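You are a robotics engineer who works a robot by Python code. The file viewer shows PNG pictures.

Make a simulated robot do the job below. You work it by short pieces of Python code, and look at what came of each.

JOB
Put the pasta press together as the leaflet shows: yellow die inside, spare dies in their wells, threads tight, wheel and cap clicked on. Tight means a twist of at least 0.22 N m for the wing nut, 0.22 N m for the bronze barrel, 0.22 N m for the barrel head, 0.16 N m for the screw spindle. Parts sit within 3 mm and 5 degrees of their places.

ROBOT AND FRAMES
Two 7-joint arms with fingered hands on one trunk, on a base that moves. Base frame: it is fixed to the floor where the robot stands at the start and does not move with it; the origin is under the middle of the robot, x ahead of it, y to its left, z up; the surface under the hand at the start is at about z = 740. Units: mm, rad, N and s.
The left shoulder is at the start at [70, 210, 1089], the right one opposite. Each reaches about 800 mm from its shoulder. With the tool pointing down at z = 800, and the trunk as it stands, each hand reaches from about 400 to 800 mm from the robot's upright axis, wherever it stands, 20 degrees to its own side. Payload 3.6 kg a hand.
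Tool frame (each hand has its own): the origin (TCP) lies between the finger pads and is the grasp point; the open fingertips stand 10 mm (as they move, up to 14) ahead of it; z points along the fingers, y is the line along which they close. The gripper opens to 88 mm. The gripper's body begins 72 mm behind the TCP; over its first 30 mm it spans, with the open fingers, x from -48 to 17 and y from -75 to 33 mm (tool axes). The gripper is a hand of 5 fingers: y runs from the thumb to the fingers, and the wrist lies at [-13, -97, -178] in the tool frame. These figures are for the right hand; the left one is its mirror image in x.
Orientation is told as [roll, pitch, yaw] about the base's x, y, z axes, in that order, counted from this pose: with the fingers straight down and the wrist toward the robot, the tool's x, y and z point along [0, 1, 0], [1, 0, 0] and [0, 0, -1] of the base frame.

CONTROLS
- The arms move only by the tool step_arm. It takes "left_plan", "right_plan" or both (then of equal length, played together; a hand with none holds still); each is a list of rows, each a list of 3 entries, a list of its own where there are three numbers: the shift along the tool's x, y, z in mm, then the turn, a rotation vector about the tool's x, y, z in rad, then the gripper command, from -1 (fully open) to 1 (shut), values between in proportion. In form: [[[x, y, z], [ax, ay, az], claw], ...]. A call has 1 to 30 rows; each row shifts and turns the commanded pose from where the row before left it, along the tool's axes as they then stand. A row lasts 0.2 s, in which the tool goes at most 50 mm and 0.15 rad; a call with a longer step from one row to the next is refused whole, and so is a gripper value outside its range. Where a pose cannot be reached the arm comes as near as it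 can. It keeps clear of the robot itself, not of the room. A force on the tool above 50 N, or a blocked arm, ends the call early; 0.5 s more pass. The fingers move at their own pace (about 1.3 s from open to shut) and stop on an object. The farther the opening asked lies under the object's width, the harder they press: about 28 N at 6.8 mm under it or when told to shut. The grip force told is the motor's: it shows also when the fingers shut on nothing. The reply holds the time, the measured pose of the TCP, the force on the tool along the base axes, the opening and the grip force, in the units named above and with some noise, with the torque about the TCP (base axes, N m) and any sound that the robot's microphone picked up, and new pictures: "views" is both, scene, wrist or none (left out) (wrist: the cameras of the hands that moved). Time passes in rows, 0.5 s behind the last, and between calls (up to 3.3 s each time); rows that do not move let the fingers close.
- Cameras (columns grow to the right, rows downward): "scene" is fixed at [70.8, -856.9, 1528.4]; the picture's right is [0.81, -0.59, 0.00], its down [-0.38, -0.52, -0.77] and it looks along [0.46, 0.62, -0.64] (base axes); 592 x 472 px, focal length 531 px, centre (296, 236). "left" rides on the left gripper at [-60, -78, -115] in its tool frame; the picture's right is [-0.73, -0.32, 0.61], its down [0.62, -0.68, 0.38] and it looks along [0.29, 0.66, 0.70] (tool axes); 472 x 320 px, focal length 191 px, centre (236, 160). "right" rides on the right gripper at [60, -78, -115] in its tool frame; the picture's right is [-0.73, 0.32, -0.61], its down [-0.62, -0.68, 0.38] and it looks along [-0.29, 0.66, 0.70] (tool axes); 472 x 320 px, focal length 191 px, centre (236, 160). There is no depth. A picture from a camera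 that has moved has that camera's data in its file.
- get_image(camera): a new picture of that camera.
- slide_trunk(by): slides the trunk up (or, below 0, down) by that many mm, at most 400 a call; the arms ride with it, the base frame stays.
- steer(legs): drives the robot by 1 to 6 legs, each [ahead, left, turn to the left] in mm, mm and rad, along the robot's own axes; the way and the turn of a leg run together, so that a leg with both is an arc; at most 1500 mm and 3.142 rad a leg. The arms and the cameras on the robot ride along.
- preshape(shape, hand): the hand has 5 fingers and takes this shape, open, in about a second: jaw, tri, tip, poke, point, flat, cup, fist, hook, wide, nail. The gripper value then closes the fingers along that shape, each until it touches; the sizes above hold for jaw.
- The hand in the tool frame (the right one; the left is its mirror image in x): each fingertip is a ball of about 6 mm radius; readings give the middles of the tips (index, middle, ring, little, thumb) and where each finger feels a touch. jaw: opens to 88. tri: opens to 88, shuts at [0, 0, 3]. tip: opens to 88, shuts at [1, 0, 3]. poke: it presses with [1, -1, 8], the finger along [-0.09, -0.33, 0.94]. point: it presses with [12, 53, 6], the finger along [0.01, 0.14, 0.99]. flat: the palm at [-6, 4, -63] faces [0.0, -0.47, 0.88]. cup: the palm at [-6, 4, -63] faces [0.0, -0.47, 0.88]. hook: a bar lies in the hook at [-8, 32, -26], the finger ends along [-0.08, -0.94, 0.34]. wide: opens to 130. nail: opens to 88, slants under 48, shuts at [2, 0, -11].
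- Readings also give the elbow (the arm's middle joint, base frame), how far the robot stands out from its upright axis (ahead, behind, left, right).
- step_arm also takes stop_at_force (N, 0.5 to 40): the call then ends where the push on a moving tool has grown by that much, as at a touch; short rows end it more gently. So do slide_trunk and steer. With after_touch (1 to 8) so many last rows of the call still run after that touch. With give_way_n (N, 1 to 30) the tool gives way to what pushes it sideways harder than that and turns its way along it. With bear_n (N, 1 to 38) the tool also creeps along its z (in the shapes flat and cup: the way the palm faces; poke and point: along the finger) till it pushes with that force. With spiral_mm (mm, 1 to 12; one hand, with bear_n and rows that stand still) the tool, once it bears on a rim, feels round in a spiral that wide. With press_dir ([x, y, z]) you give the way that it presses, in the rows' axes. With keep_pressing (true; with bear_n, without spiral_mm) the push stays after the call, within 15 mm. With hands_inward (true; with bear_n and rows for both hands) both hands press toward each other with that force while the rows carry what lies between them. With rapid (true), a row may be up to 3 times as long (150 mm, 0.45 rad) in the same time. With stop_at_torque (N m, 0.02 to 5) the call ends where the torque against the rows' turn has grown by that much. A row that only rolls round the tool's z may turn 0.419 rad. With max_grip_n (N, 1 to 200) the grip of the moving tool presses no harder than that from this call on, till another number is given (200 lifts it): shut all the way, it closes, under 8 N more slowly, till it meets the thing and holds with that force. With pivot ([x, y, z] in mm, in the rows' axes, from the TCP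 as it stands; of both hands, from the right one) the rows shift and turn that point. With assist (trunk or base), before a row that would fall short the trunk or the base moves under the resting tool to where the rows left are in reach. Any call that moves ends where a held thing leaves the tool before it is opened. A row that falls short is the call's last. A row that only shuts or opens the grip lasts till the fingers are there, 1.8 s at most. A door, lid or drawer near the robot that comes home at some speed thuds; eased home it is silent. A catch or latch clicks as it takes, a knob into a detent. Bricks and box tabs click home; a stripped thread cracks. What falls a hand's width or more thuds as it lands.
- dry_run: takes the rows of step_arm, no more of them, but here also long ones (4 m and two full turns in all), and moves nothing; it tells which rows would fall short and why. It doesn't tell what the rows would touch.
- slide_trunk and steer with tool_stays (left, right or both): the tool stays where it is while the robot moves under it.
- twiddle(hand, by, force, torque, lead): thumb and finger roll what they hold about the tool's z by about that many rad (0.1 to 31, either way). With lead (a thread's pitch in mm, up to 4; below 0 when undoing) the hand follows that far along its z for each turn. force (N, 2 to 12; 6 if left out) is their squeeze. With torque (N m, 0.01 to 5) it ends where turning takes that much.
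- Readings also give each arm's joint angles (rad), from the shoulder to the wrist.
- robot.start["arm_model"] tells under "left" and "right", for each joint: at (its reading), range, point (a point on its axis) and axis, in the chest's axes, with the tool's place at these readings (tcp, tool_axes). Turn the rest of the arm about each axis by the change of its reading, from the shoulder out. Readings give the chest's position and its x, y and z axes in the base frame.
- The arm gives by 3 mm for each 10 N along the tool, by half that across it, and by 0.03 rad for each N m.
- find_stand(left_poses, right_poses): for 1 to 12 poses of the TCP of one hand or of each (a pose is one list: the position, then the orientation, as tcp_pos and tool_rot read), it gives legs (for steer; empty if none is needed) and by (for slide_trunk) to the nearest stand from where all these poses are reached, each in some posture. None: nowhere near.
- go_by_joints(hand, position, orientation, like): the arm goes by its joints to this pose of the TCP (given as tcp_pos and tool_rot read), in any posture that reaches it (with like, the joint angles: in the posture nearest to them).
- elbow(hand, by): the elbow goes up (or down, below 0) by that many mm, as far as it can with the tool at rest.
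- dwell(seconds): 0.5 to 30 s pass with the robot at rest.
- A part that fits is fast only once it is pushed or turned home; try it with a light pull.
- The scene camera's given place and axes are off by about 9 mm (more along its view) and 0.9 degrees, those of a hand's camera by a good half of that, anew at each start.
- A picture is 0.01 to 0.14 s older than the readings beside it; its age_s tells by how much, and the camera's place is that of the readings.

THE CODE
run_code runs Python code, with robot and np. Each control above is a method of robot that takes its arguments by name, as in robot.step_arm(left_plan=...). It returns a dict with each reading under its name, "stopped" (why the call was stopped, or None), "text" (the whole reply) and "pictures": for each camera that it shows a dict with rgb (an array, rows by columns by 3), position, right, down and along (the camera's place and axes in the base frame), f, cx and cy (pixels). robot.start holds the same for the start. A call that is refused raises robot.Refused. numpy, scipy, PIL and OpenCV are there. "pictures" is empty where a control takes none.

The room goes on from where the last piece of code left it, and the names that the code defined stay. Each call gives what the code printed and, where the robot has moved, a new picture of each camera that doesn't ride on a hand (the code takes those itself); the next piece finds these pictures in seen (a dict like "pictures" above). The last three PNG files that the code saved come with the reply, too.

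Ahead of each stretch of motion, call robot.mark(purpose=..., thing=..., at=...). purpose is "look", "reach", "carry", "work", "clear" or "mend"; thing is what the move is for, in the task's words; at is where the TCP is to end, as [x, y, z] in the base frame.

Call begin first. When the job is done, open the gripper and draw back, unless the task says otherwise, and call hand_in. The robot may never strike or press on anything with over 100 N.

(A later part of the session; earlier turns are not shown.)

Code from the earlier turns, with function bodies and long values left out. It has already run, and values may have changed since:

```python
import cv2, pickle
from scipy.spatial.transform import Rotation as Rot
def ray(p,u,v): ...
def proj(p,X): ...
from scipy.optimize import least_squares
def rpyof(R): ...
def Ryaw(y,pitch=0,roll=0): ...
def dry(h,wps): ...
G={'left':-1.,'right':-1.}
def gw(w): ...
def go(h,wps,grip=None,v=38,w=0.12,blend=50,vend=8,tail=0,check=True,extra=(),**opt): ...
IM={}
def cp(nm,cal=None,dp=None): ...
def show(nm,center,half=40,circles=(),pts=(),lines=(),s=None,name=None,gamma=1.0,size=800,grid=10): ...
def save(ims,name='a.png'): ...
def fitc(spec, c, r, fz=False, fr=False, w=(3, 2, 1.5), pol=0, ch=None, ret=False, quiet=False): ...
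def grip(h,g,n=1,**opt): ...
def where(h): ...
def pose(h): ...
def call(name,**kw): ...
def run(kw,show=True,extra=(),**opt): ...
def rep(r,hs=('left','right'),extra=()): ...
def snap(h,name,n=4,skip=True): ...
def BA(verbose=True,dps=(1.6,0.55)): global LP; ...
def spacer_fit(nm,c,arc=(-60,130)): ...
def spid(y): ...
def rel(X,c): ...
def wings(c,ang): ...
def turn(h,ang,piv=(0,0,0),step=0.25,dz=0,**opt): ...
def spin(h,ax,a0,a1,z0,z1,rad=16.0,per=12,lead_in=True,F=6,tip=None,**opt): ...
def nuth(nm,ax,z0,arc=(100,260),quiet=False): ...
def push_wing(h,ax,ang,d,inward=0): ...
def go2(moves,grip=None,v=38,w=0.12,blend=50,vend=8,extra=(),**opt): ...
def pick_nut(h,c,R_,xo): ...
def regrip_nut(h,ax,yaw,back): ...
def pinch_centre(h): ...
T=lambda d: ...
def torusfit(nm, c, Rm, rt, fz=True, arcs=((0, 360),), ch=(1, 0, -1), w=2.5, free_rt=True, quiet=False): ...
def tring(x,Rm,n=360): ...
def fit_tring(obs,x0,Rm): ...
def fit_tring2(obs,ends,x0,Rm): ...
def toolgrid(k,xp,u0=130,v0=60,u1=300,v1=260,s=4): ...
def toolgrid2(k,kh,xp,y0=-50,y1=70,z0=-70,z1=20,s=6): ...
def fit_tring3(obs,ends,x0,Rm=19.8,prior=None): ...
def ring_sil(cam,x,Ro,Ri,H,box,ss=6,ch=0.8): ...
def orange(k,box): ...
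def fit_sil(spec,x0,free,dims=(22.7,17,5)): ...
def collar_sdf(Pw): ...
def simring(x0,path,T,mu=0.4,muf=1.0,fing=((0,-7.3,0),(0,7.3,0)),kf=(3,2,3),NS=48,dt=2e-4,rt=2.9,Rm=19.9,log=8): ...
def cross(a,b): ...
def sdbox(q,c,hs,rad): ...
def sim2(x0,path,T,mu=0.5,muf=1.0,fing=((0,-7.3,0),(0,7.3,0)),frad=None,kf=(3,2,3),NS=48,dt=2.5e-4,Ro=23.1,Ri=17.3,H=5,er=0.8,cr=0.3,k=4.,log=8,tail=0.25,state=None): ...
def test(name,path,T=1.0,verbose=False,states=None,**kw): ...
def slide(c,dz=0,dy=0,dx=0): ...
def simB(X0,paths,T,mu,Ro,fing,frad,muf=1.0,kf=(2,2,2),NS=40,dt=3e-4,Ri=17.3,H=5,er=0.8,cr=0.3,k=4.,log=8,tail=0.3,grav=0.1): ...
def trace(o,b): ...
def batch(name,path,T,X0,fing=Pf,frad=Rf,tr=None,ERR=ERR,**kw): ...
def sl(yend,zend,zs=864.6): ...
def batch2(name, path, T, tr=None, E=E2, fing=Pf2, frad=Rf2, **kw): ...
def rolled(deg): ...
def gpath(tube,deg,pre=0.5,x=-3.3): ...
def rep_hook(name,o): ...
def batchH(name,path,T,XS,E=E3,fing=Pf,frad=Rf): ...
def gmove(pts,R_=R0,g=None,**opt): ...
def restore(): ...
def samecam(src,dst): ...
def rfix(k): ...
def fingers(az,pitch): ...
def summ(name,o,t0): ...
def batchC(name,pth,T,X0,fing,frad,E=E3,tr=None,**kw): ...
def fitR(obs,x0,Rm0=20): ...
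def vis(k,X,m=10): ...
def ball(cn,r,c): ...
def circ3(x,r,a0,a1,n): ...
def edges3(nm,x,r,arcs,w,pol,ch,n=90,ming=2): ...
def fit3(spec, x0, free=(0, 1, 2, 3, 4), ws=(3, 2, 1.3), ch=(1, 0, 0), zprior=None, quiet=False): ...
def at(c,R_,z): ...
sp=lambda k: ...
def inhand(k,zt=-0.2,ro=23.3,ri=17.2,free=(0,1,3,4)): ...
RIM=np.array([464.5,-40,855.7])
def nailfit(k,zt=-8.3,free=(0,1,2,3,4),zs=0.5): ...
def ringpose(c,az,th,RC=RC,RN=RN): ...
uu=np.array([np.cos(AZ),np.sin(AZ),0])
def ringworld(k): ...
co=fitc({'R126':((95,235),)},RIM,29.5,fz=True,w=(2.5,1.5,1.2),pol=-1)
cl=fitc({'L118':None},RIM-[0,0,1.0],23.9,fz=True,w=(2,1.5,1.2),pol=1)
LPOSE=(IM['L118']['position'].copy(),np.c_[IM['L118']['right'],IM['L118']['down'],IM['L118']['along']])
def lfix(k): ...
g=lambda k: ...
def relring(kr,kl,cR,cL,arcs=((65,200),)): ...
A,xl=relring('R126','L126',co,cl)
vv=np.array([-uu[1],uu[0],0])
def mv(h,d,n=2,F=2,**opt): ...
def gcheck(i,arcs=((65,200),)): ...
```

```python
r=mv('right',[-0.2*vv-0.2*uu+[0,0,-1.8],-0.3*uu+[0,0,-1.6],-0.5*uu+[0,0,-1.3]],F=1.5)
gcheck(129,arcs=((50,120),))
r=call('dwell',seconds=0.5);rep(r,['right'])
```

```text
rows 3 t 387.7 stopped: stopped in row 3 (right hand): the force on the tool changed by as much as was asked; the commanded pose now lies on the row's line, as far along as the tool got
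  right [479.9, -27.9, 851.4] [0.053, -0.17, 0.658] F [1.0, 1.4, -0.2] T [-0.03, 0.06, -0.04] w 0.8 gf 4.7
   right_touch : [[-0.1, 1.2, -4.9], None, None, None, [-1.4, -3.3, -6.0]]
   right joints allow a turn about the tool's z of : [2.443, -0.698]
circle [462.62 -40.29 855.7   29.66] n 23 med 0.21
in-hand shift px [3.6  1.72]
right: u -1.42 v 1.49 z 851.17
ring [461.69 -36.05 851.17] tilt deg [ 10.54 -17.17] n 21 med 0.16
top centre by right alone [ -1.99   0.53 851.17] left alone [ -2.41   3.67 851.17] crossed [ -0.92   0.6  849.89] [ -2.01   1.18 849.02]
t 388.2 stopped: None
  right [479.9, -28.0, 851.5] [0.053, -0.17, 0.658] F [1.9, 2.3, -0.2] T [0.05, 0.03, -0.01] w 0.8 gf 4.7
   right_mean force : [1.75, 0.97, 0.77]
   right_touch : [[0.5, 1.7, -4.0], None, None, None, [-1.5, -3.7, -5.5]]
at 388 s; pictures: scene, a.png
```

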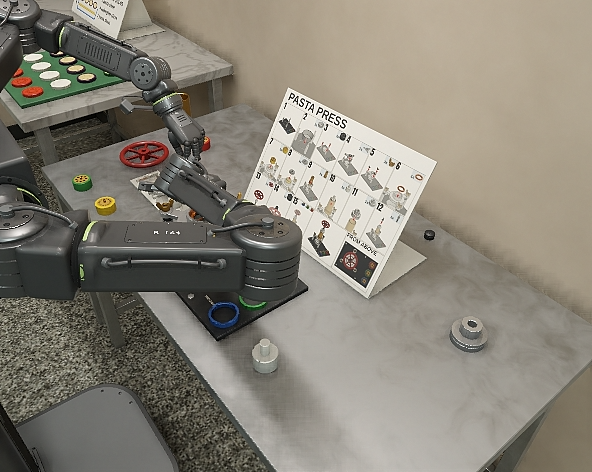

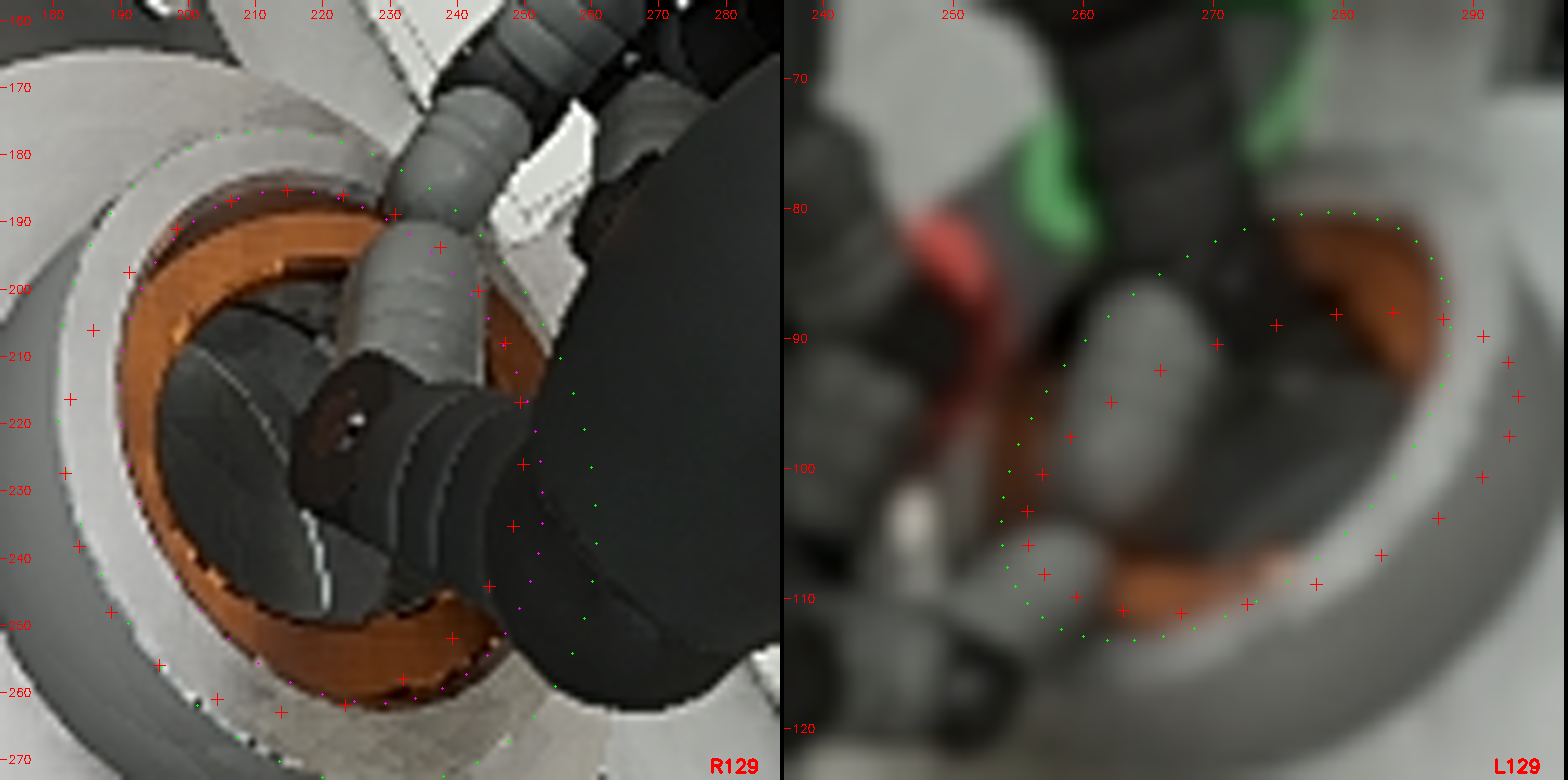

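```python
robot.mark(purpose='clear',thing='gasket',at=[480,-28,885])
r=grip('right',gw(12),extra=('fingertips',))
snap('right','R130',3);snap('left','L130',3);lfix('L130')
save([show('R130',RIM+[0,0,0],half=58,size=780,gamma=0.8),show('L130',RIM+[0,0,3],half=30,size=780,gamma=0.8)],'a.png')
```

```text
rows 1 t 389.8 stopped: None
  right [479.5, -28.4, 851.6] [0.055, -0.169, 0.66] F [-0.1, 0.7, 1.1] T [0.03, 0.01, 0.01] w 11.8 gf 0.1
   right_mean force : [0.43, 0.29, -0.09]
   right_fingertips : [[1.7, 11.6, -9.8], [-7.7, -3.3, -40.3], [-21.0, -5.9, -46.8], [-30.4, -7.3, -52.7], [2.2, -13.5, -10.8]]
   right joints allow a turn about the tool's z of : [2.443, -0.698]
at 390 s; pictures: scene, a.png
```

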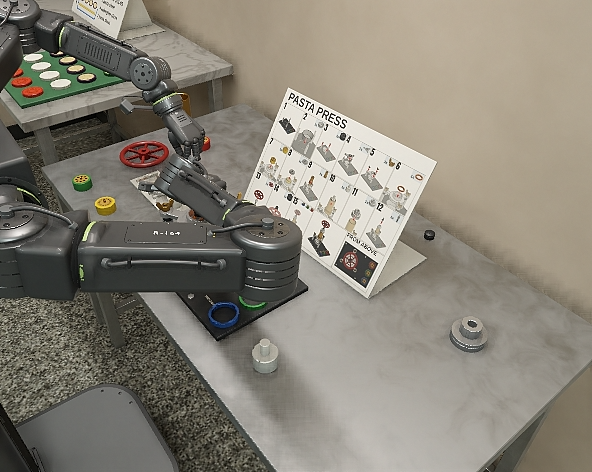

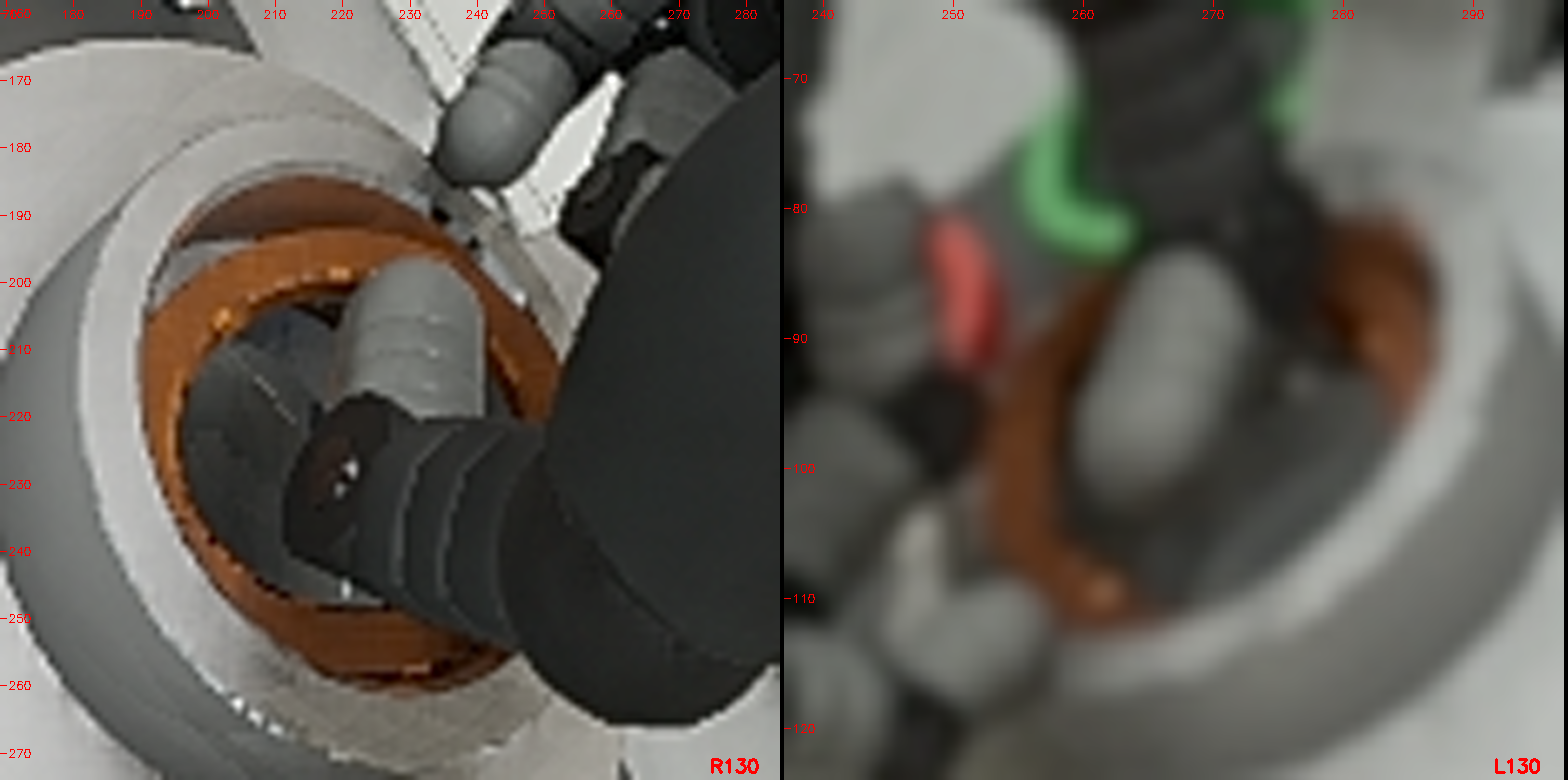

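```python
snap('right','R131',6);snap('left','L131',6);lfix('L131')
c=fitc({'R131':((95,235),)},[463,-40,855.7],29.66,fz=True,fr=True,w=(2.5,1.5,1.2),pol=-1)
save([show('R131',RIM+[0,0,0],half=50,size=800,gamma=0.7,circles=[([*c[:2],843.5],23),([*c[:2],843.5],17),([*c[:2],839.5],23.6)]),show('L131',RIM+[0,0,0],half=26,size=780,gamma=0.7,circles=[([*cl[:2],843.5],23),([*cl[:2],843.5],17)])],'a.png')
```

```text
circle [462.76 -40.17 855.7   29.66] n 22 med 0.14
at 390 s; pictures: a.png
```

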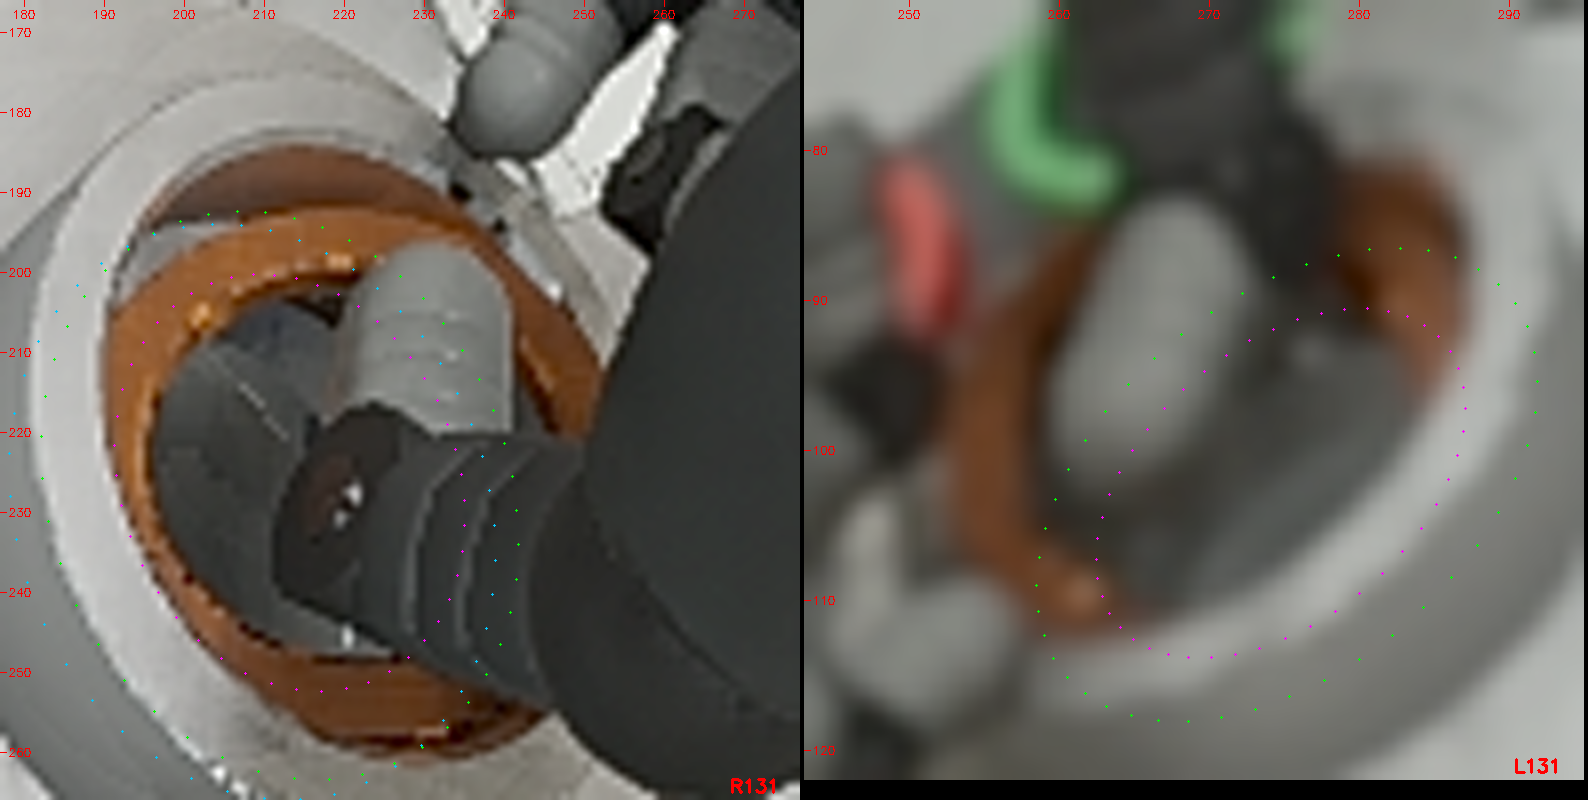

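```python
inn=[(195.7,223.5),(197.6,212.9),(203.9,205.4),(212,200.6),(219.5,198.9),(243.3,211),(198.9,234.8),(205.7,243.5),(215.7,247.9),(225.7,248.7)]
out=[(192,204.1),(204.5,195),(218.3,191.9),(233.3,194.1),(244.5,202),(251.4,211),(229.5,258.3),(219.5,257)]
dLR=np.r_[cl[:2]-c[:2],0]
def fitpts(obs,x0):
    def f(x):
        o=[]
        for k,rr,uv,sh,w in obs:
            xx=x.copy();xx[:3]+=sh;q=proj(cp(k),circ3(xx,rr,0,360,1440));o+=[w*np.linalg.norm(q-np.array(e),axis=1).min() for e in uv]
        return np.array(o)
    s=least_squares(f,np.array(x0,float),x_scale=[1,1,1,.05,.05],loss='soft_l1',diff_step=1e-4);return s.x,s.fun
def describe(x,c):
    n=Rot.from_rotvec([x[3],x[4],0]).apply([0,0,1]);P=circ3(x,23,0,360,361)-np.r_[c[:2],0];B=P-4*n
    print('top centre',x[:3]-np.r_[c[:2],0],'tilt %.1f high side az %.0f'%(np.degrees(np.arccos(n[2])),np.degrees(np.arctan2(-n[1],-n[0]))),'hi top',P[P[:,2].argmax()],'lo bottom',B[B[:,2].argmin()],'max r top %.1f bottom %.1f'%(np.linalg.norm(P[:,:2],axis=1).max(),np.linalg.norm(B[:,:2],axis=1).max()))
obs=[('R131',17,inn,0,1),('R131',23,out,0,1),('L131',23,[(252.7,103.3),(255,94),(260,87)],dLR,0.6),('L131',17,[(258,102)],dLR,0.6)]
for x0 in([*c[:2],850,-0.25,-0.25],[*c[:2],850,0,-0.35]):
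    x,fn=fitpts(obs,x0);print(fn.round(1));describe(x,c)
x=fit3([('R131',23,((5,85),),-1),('R131',17,((60,230),),1)],x,ws=(1.5,1.2),ch=(1,0,-0.6));describe(x,c);XG=x.copy()
xl=x.copy();xl[:3]+=dLR
save([show('R131',RIM+[0,0,0],half=50,size=800,gamma=0.7,pts=list(circ3(x,23,0,345,24))+list(circ3(x,17,0,345,24))),show('L131',RIM+[0,0,0],half=26,size=780,gamma=0.7,pts=list(circ3(xl,23,0,345,24))+list(circ3(xl,17,0,345,24)))],'a.png')
```

```text
[0.4 0.2 0.6 0.3 0.1 0.2 0.2 0.6 0.4 0.6 0.5 0.1 0.1 0.6 0.2 0.5 0.3 2.2 0.2 0.2 0.6 0.6]
top centre [  2.2   -0.52 848.74] tilt 27.0 high side az -43 hi top [ 17.19 -14.49 859.19] lo bottom [-11.46  12.21 834.73] max r top 24.5 bottom 25.3
[0.4 0.2 0.6 0.3 0.1 0.2 0.2 0.7 0.4 0.5 0.5 0.1 0.1 0.6 0.2 0.5 0.3 2.2 0.2 0.2 0.6 0.6]
top centre [  2.21  -0.55 848.77] tilt 26.8 high side az -43 hi top [ 17.23 -14.55 859.13] lo bottom [-11.5   12.23 834.84] max r top 24.4 bottom 25.3
ring [465.35 -41.1  848.01] tilt deg [-16.39 -20.72] n 53 med 0.14
top centre [  2.59  -0.94 848.01] tilt 26.4 high side az -38 hi top [ 18.83 -13.61 858.25] lo bottom [-12.26  10.63 834.2 ] max r top 24.5 bottom 25.6
at 390 s; pictures: a.png
```

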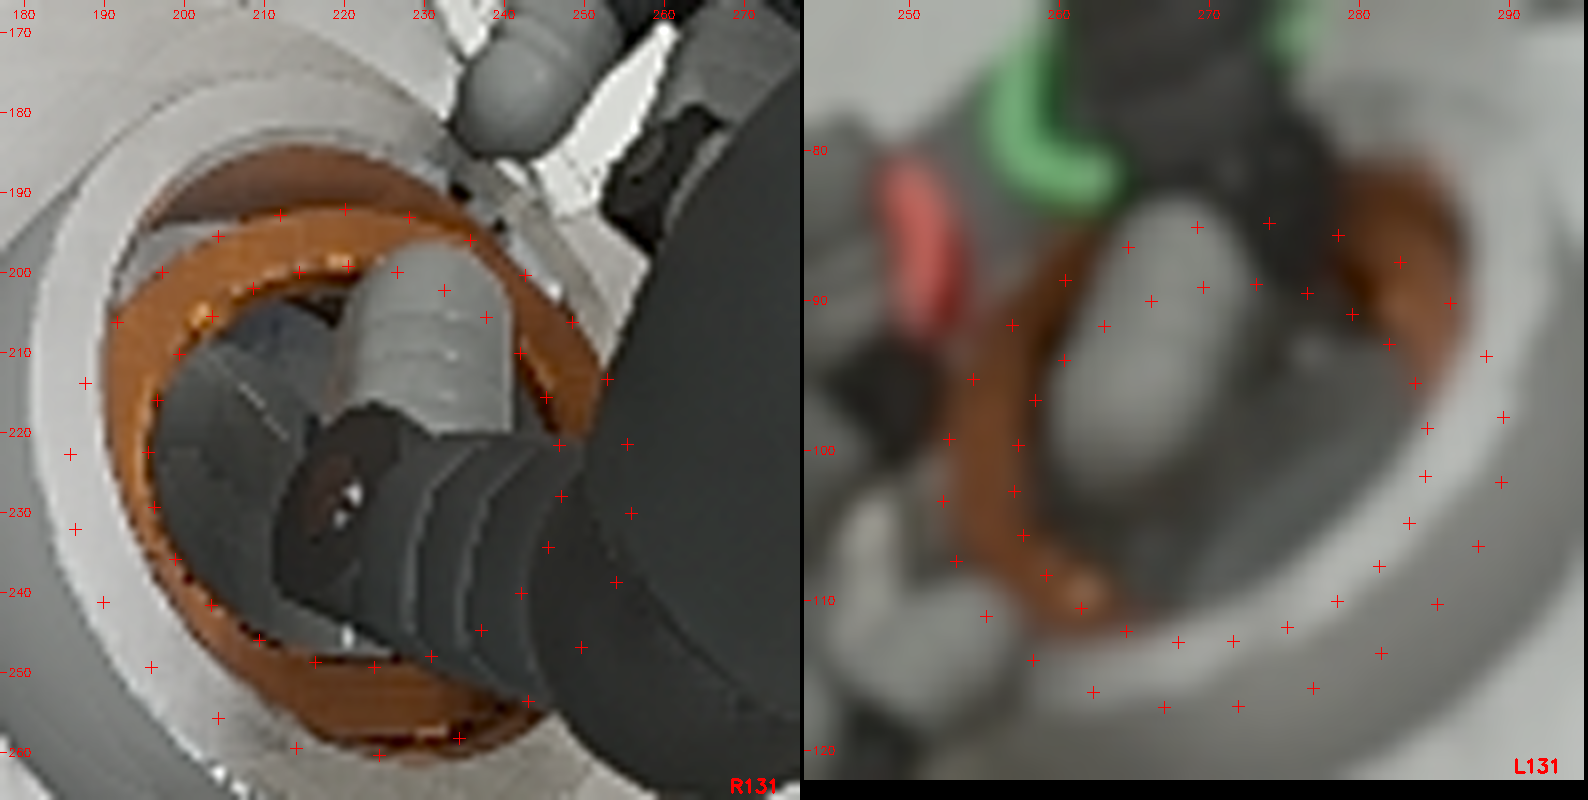

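```python
fd=np.array([-0.09,-0.33,0.94]);fd/=np.linalg.norm(fd)
def pokeR(yaw,azl,sig):
    R_=Ryaw(yaw);a=R_@fd;b=np.array([np.sin(sig)*np.cos(azl),np.sin(sig)*np.sin(azl),-np.cos(sig)]);ax=np.cross(a,b);s=np.linalg.norm(ax)
    return Rot.from_rotvec(ax/s*np.arctan2(s,a@b)).as_matrix()@R_
AZL=np.radians(140);Rp=pokeR(0.0,AZL,np.radians(21));print(rpyof(Rp))
p,R=pose('right')
print(dry('right',[(p+[0,0,25],R),((462,-38,885),Rp),((462,-38,832),Rp)])['text'])
robot.mark(purpose='mend',thing='gasket',at=[462,-38,834])
r=go('right',[(p+[0,0,22],R),((463,-38,884),Rp)],v=25,blend=10)
r=call('preshape',shape='poke',hand='right');G['right']=-1;print(r['right_fingertips'])
snap('right','R132',5);snap('left','L132',5);lfix('L132');p,R=where('right')
print((p+(R@np.array(r['right_fingertips']).T).T).round(1))
save([show('R132',RIM+[0,0,10],half=70,size=780,gamma=0.8),show('L132',RIM+[0,0,25],half=55,size=780,gamma=0.8)],'a.png')
```

```text
[ 0.31 -0.03 -0.11]
every row is in reach
right fingertips at the last pose, as now bent (base frame): [[474.0, -41.0, 843.0], [456.0, -57.0, 868.0], [451.0, -72.0, 870.0], [449.0, -82.0, 872.0], [449.0, -38.0, 843.0]]
rows 9 t 392.0 stopped: None
  right [465.1, -37.6, 883.9] [0.308, -0.039, -0.112] F [-0.6, -0.2, -0.2] T [0.01, 0.01, -0.01] w 11.9 gf 0.1
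   right joints allow a turn about the tool's z of : [2.094, -6.283]
[[1.1, 5.1, 3.9], [-7.6, -3.4, -38.4], [-21.2, -5.3, -41.0], [-32.8, -6.7, -44.8], [10.6, 3.1, -31.9]]
  > right [463.88 -37.71 884.32] [ 306.78  -36.9  -109.19]
[[469.3 -36.1 881.1]
 [457.2 -55.9 918.5]
 [453.9 -69.4 916.8]
 [451.1 -81.4 916.9]
 [465.8 -37.4 918. ]]
at 394 s; pictures: scene, a.png
```

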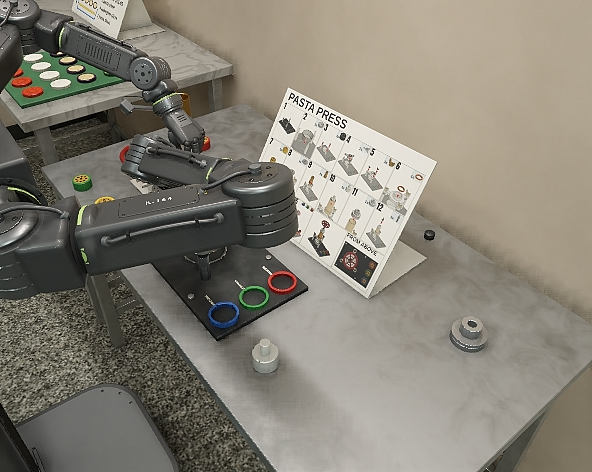

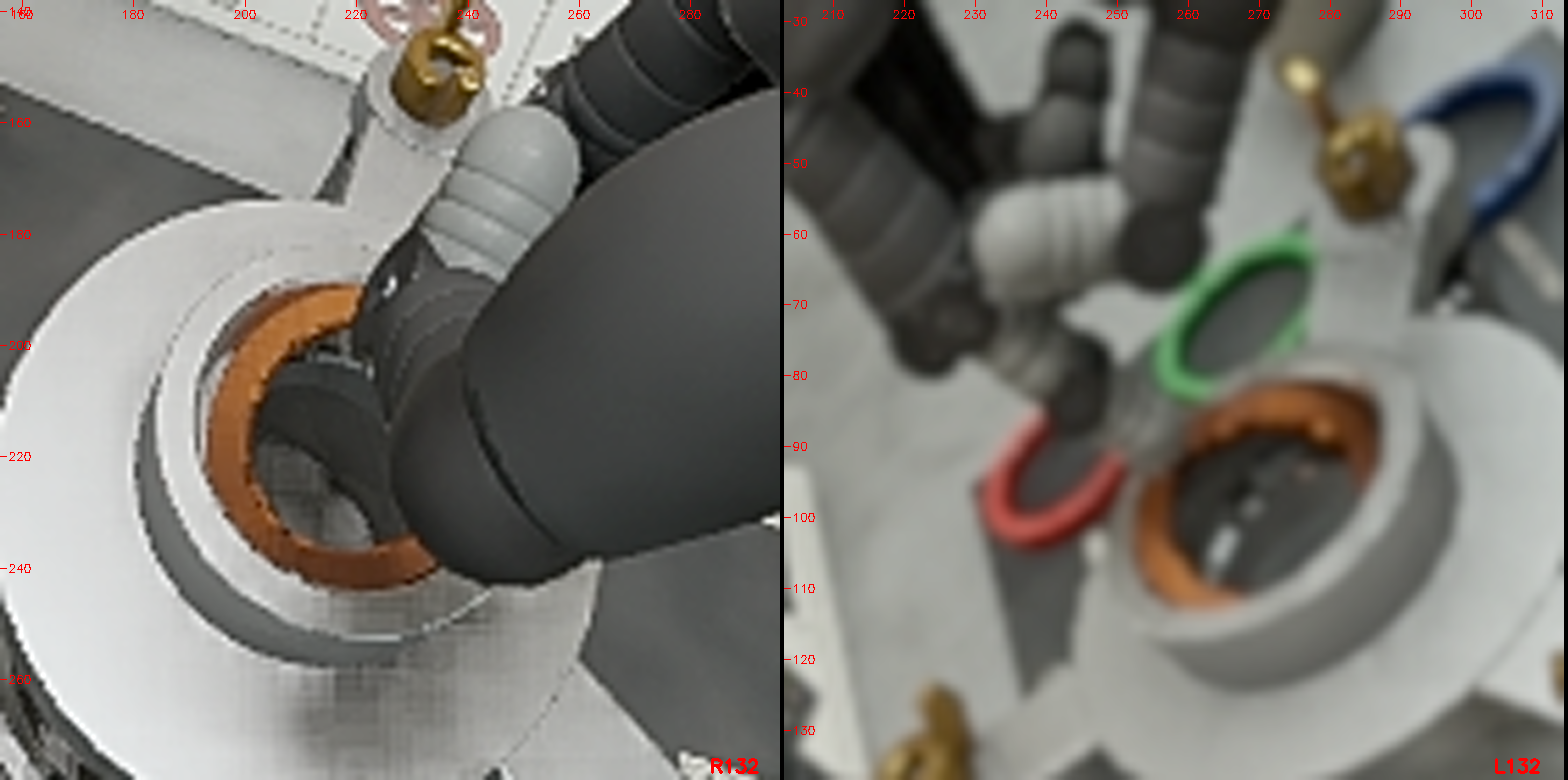

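```python
c=fitc({'R132':((120,230),)},[463.5,-40,855.7],29.66,fz=True,fr=True,w=(2.5,1.5,1.2),pol=-1)
dLR=np.r_[cl[:2]-c[:2],0]
IM['L132s']=dict(IM['L132']);IM['L132s']['position']=IM['L132']['position']-dLR;IM['L132s'].pop('R',None)
x0=XG.copy();x0[:3]=[c[0]+1.3,c[1]-1,849.5]
x=fit3([('R132',23,((35,110),),-1),('R132',17,((45,235),),1),('L132s',16.8,((-110,40),),1)],x0,ws=(2,1.5,1.2),ch=(1,0,-0.5));describe(x,c);XG=x.copy()
p,R=pose('right')
for nm,uv,xx in(('tip',(255.5,88),1.1),('DIP',(244,84),3),('PIP',(223.5,75),5),('thumbIP',(257,61),None)):
    o,d=ray(cp('L132s'),*uv);o=R.T@(o-p);d=R.T@d;xx=xx or 8;q=o+d*(xx-o[0])/d[0];print(nm,q.round(1),(p+R@q-np.r_[c[:2],0]).round(1))
save([show('R132',RIM+[0,0,0],half=45,size=780,gamma=0.7,circles=[(c[:3],c[3]),([*c[:2],839.5],17.5),([*c[:2],839.5],23.6)],pts=list(circ3(x,23,0,345,24))+list(circ3(x,17,0,345,24))),show('L132s',RIM+[10,0,15],half=40,size=780,gamma=0.7,pts=list(circ3(x,23,0,345,24))+list(circ3(x,17,0,345,24))+[p+R@np.array([1.1,5.1,3.9])])],'a.png')
```

```text
circle [463.28 -39.55 855.7   29.66] n 18 med 0.13
ring [464.84 -40.39 849.43] tilt deg [-23.71 -28.32] n 98 med 0.17
top centre [  1.56  -0.84 849.43] tilt 36.9 high side az -40 hi top [ 15.65 -12.66 863.25] lo bottom [-10.67   9.44 832.41] max r top 23.5 bottom 24.3
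tip [1.1 4.9 5.1] [  5.9   3.9 879.9]
DIP [ 3.  12.8 -6.1] [ 13.2   1.5 891.5]
PIP [  5.   25.5 -26.5] [ 24.6  -4.1 912.1]
thumbIP [  8.  -12.  -19.7] [-11.9   4.9 905.1]
at 394 s; pictures: a.png
```

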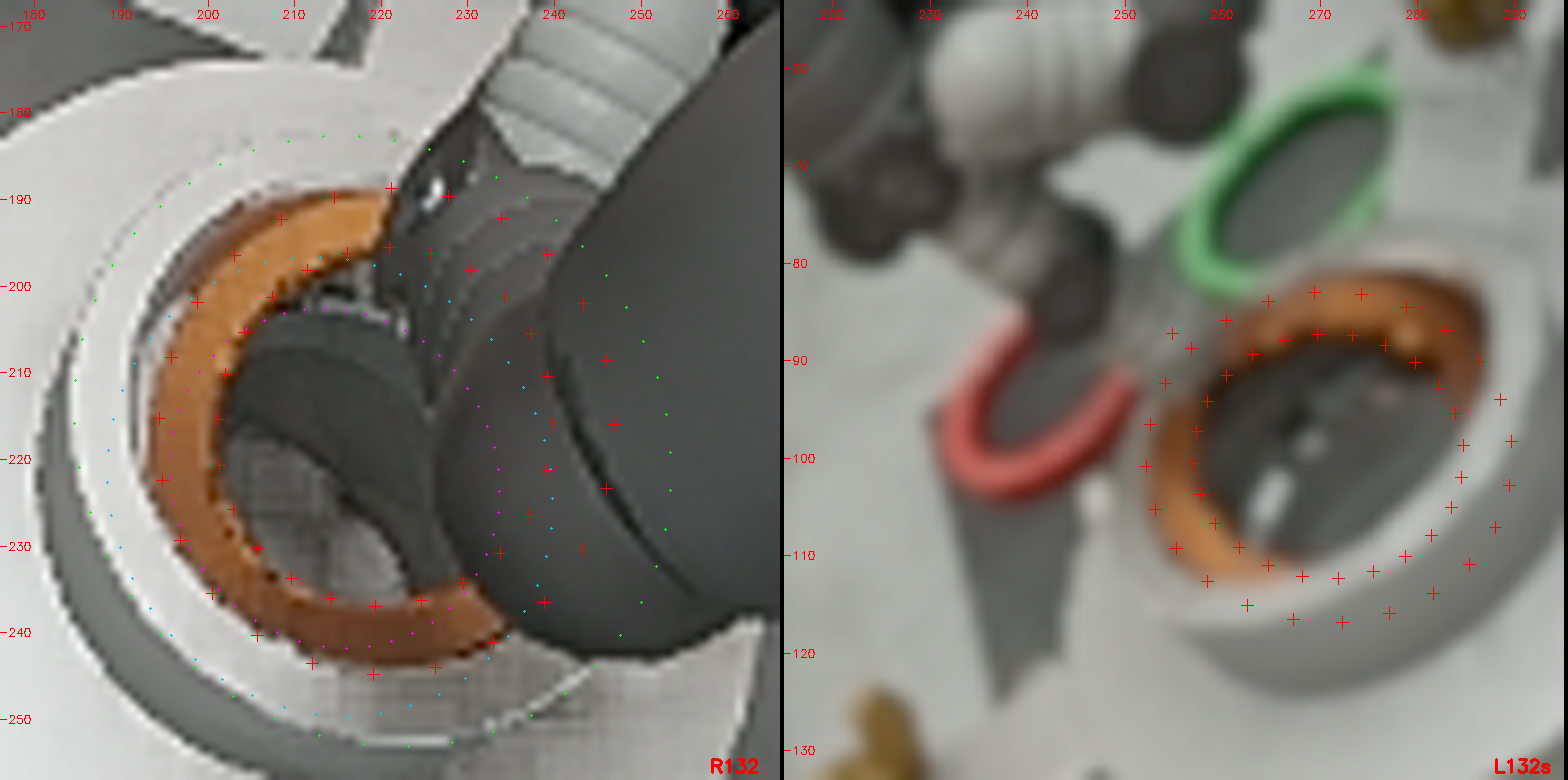

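```python
save([show('R132',(213,216),half=34,size=816,gamma=0.6),show('L132s',(270,97),half=22,size=748,gamma=0.6)],'a.png')
```

```text
at 394 s; pictures: a.png
```

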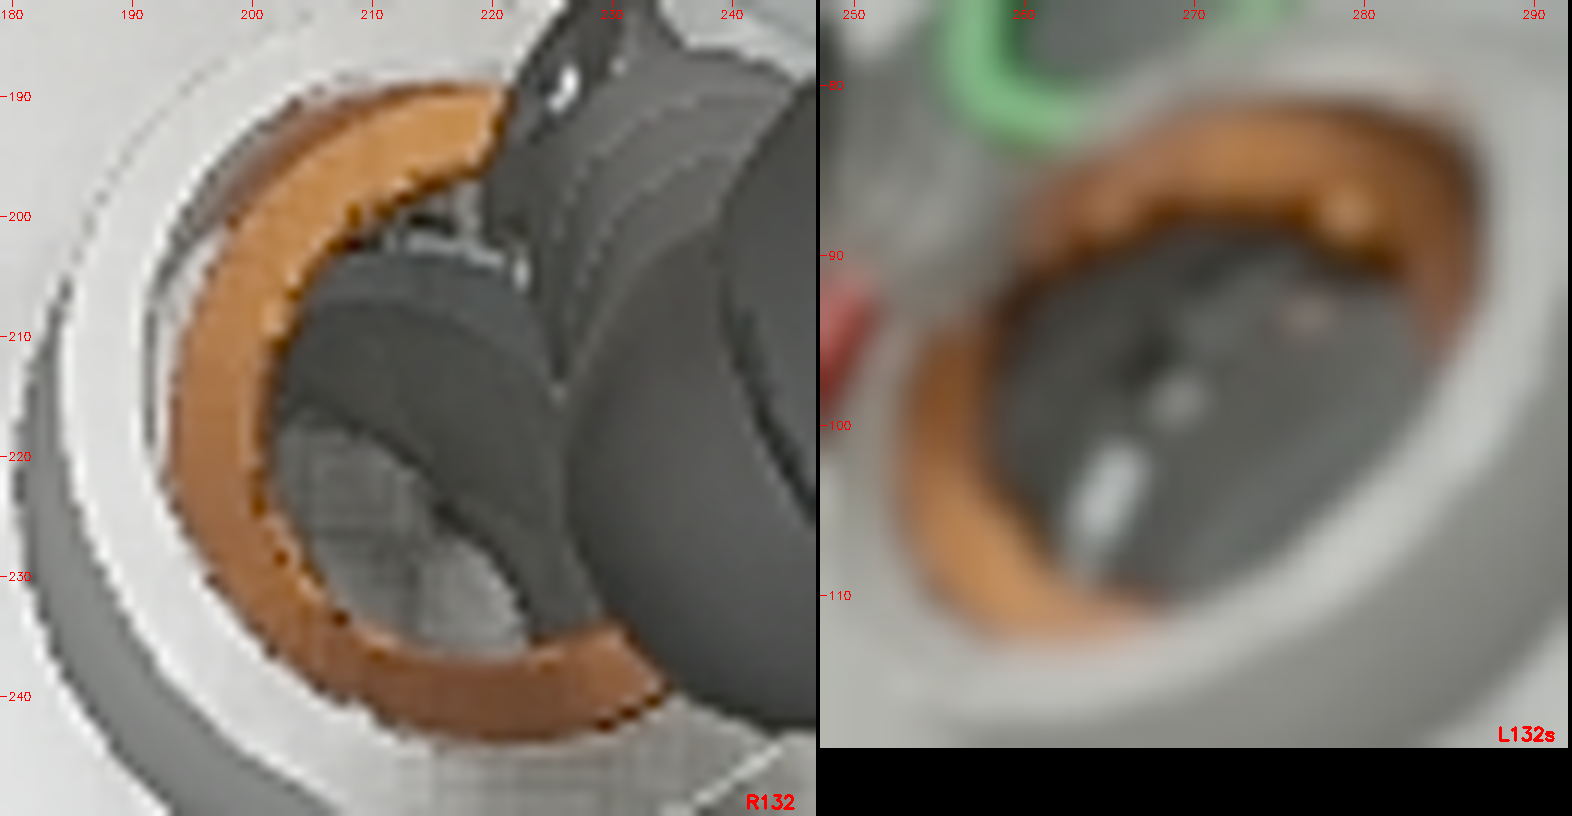

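```python
o132=[(193.3,215.3),(194.8,207.8),(198.6,200.5),(204,194.7),(212.3,190.5),(219,189.7),(222.3,243.5),(230.7,241.5)]
i132=[(200.5,219.5),(201.9,209.5),(206.5,202),(214.8,197.2),(203.2,228.7),(209.8,235.2),(219,237),(229,234.5)]
iL=[(265.2,87.6),(279,87.6),(272.1,86.3),(257.1,100.9),(260.4,106.8)];oL=[(252.7,102.6),(273.9,81.6),(255,109.7)]
d131=np.array([462.76-c[0],-40.17-c[1],0])
for use in(0,1):
    obs=[('R132',17,i132,0,1),('R132',23,o132,0,1),('L132s',23,oL,0,0.7),('L132s',17,iL,0,0.7)]+([('R131',17,inn,d131,1),('R131',23,out[:-1],d131,1)] if use else [])
    x,fn=fitpts(obs,[c[0]+1.3,c[1]-1,849.5,-0.29,-0.36]);print(fn.round(1));describe(x,c)
XG=x.copy()
save([show('R132',(213,216),half=34,size=816,gamma=0.6,circles=[(c[:3],c[3]),([*c[:2],839.5],17.5),([*c[:2],839.5],23.6),(c[:3]-[0,0,1],23.8)],pts=list(circ3(x,23,0,345,24))+list(circ3(x,17,0,345,24))),show('L132s',(270,97),half=22,size=748,gamma=0.6,pts=list(circ3(x,23,0,345,24))+list(circ3(x,17,0,345,24)))],'a.png')
```

```text
[0.5 0.5 0.2 0.5 0.1 0.5 0.1 0.4 0.2 0.2 0.4 0.6 0.2 0.4 1.3 0.5 0.2 0.1 0.1 0.1 0.1 0.1 0.  0.7]
top centre [  0.86  -0.13 850.86] tilt 29.5 high side az -50 hi top [ 13.72 -15.46 862.19] lo bottom [-10.74  13.69 836.04] max r top 23.6 bottom 24.1
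[0.2 0.3 0.  0.2 0.3 0.6 0.  0.  0.1 0.3 0.5 0.7 0.5 0.1 1.4 0.8 0.2 0.6 0.  0.6 0.4 0.3 0.  0.7 0.4 0.3 0.8 0.4 0.1 0.  0.1 0.7 0.4 0.3 0.2 0.  0.1 0.6 0.3 0.7 0.7]
top centre [  1.16  -0.67 850.24] tilt 26.2 high side az -46 hi top [ 15.5  -15.52 860.39] lo bottom [-11.96  12.9  836.5 ] max r top 23.5 bottom 24.3
at 394 s; pictures: a.png
```

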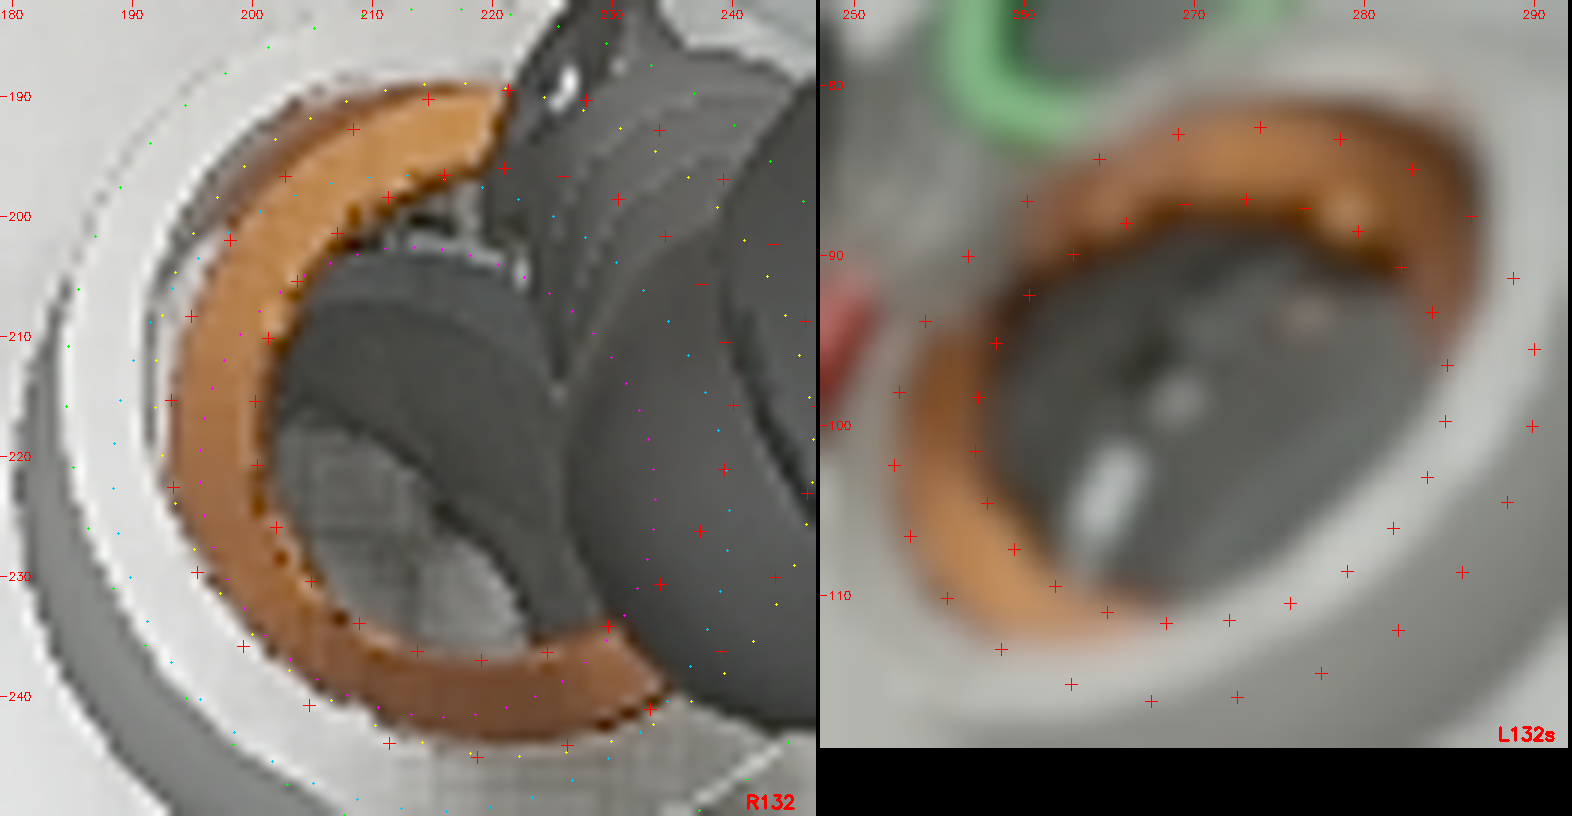

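```python
fd=np.array([0.01,0.14,0.99]);fd/=np.linalg.norm(fd)
AZL=np.radians(133);ul=np.array([np.cos(AZL),np.sin(AZL),0]);Rp=pokeR(-0.5,AZL,np.radians(20));print(rpyof(Rp))
CR=np.array([463.6,-39.9,0]);tipT=np.array([12,52.3,0.2])
tp=lambda rho,z:(CR+rho*ul+[0,0,z]-Rp@tipT,Rp)
print(tp(4,834)[0]);print(dry('right',[tp(0,875),tp(4,850),tp(4,834),tp(13,843)])['text'])
```

```text
[ 0.11  0.47 -0.45]
[413.23 -27.05 856.6 ]
every row is in reach
right fingertips at the last pose, as now bent (base frame): [[410.0, -21.0, 860.0], [414.0, -37.0, 899.0], [406.0, -49.0, 902.0], [401.0, -59.0, 905.0], [424.0, -23.0, 894.0]]
at 394 s; pictures: scene
```

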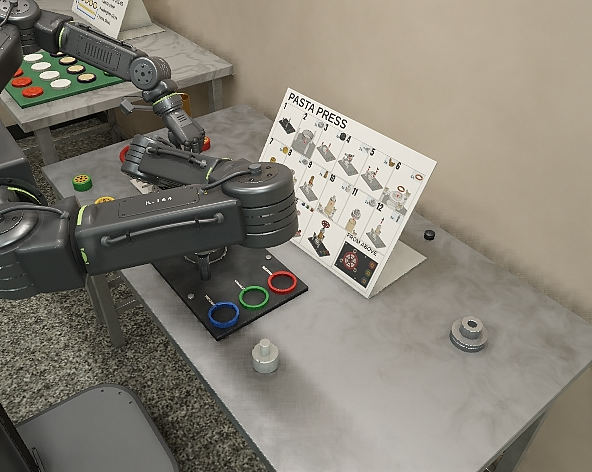

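```python
r=call('preshape',shape='point',hand='right');G['right']=-1;print(r['right_fingertips'])
r=go('right',[tp(0,880),tp(2,858)],v=25,blend=12,vend=5,extra=('fingertips',))
snap('right','R133',5);snap('left','L133',5);lfix('L133');p,R=where('right')
tw=p+(R@np.array(r['right_fingertips']).T).T;print(tw.round(1))
save([show('R133',RIM+[0,0,0],half=50,size=780,gamma=0.8,pts=[tw[0]],circles=[(np.r_[CR[:2],855.7],29.66)]),show('L133',RIM+[0,0,20],half=60,size=780,gamma=0.8,pts=[tw[0]])],'a.png')
```

```text
[[10.8, 55.5, -2.0], [-8.3, -7.1, -44.4], [-21.6, -8.5, -49.4], [-31.7, -8.5, -51.4], [15.6, 29.6, -23.3]]
rows 8 t 397.4 stopped: None
  right [413.7, -28.0, 882.7] [0.114, 0.471, -0.457] F [-0.3, 0.0, -0.1] T [0.01, 0.04, -0.05] w 0.0 gf 0.1
   right_fingertips : [[12.2, 51.4, 0.4], [-8.3, -6.7, -48.4], [-20.8, -8.5, -51.6], [-31.5, -8.3, -56.1], [14.8, 25.6, -23.4]]
   right joints allow a turn about the tool's z of : [1.396, -1.222]
  > right [414.46 -28.3  881.5 ] [ 113.16  470.3  -455.84]
[[461.4 -37.7 859.1]
 [422.2 -47.4 926.6]
 [415.9 -58.5 929. ]
 [412.5 -69.2 931.8]
 [450.4 -32.5 892.1]]
at 397 s; pictures: scene, a.png
```

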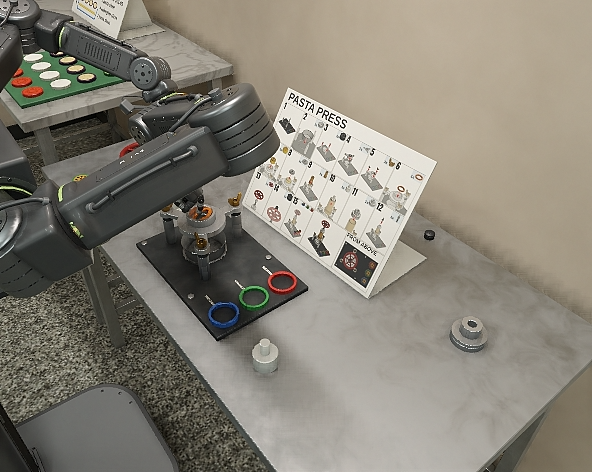

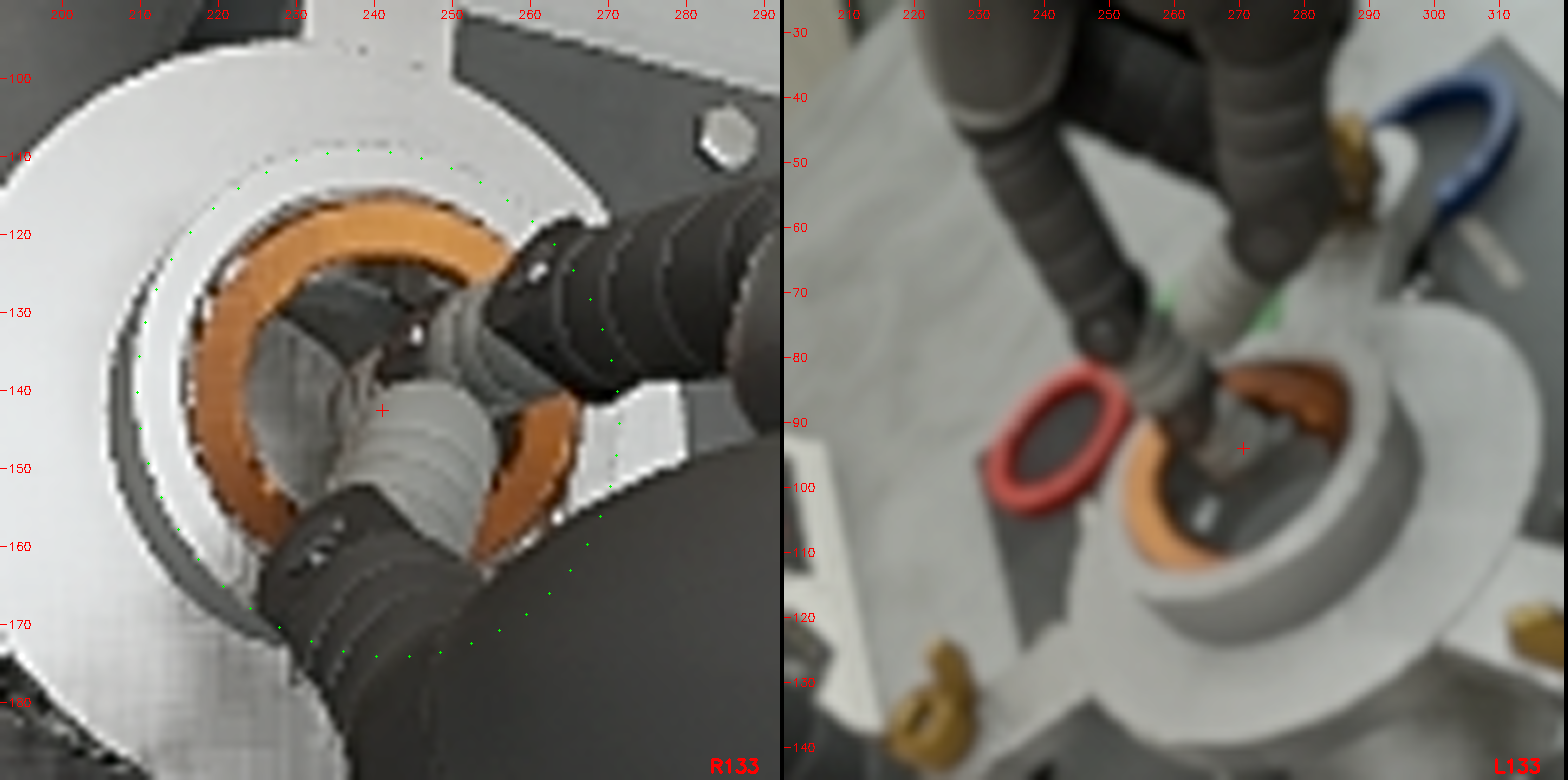

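```python
c=fitc({'R133':((40,165),)},[463.6,-39.9,855.7],29.66,fz=True,fr=True,w=(2.5,1.5,1.2),pol=-1)
ci=fitc({'R133':((-10,150),)},c[:3],24.5,fz=True,w=(1.5,1.2),pol=1)
dLR=np.r_[cl[:2]-c[:2],0]
IM['L133s']=dict(IM['L133']);IM['L133s']['position']=IM['L133']['position']-dLR;IM['L133s'].pop('R',None)
vl=np.array([-ul[1],ul[0],0]);C=np.r_[c[:2],0]
for nm,a,b,rr in(('PIP',(261,124.5),(248.7,75.5),7.5),('DIP',(245.5,132.7),(261,88.5),6)):
    q=T({'R133':a,'L133s':b});q=np.array(q[0] if isinstance(q,tuple) else q)-rr*R[:,0];print(nm,R.T@(q-p),'rho,v,z',(q-C)@ul,(q-C)@vl,q[2])
q=tw[0];print('tip',(q-C)@ul,(q-C)@vl,q[2])
x=XG.copy();x[:2]+=c[:2]-[463.28,-39.55]
save([show('R133',RIM+[0,0,0],half=38,size=900,gamma=0.7,pts=list(circ3(x,23,0,345,24))+list(circ3(x,17,0,345,24)),circles=[(c[:3],c[3]),(ci[:3],ci[3])])],'a.png')
```

```text
circle [463.67 -39.61 855.7   29.66] n 19 med 0.17
circle [463.96 -40.19 855.7   25.13] n 24 med 0.11
PIP [ 10.84  39.73 -34.68] rho,v,z -3.9175369477432667 3.4894792355832447 895.306373842396
DIP [ 12.34  45.96 -14.9 ] rho,v,z 0.46581744341265857 1.1730778453849784 875.1116253070143
tip 2.9456084490753747 0.4181043162550769 859.0861803198086
at 397 s; pictures: a.png
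```

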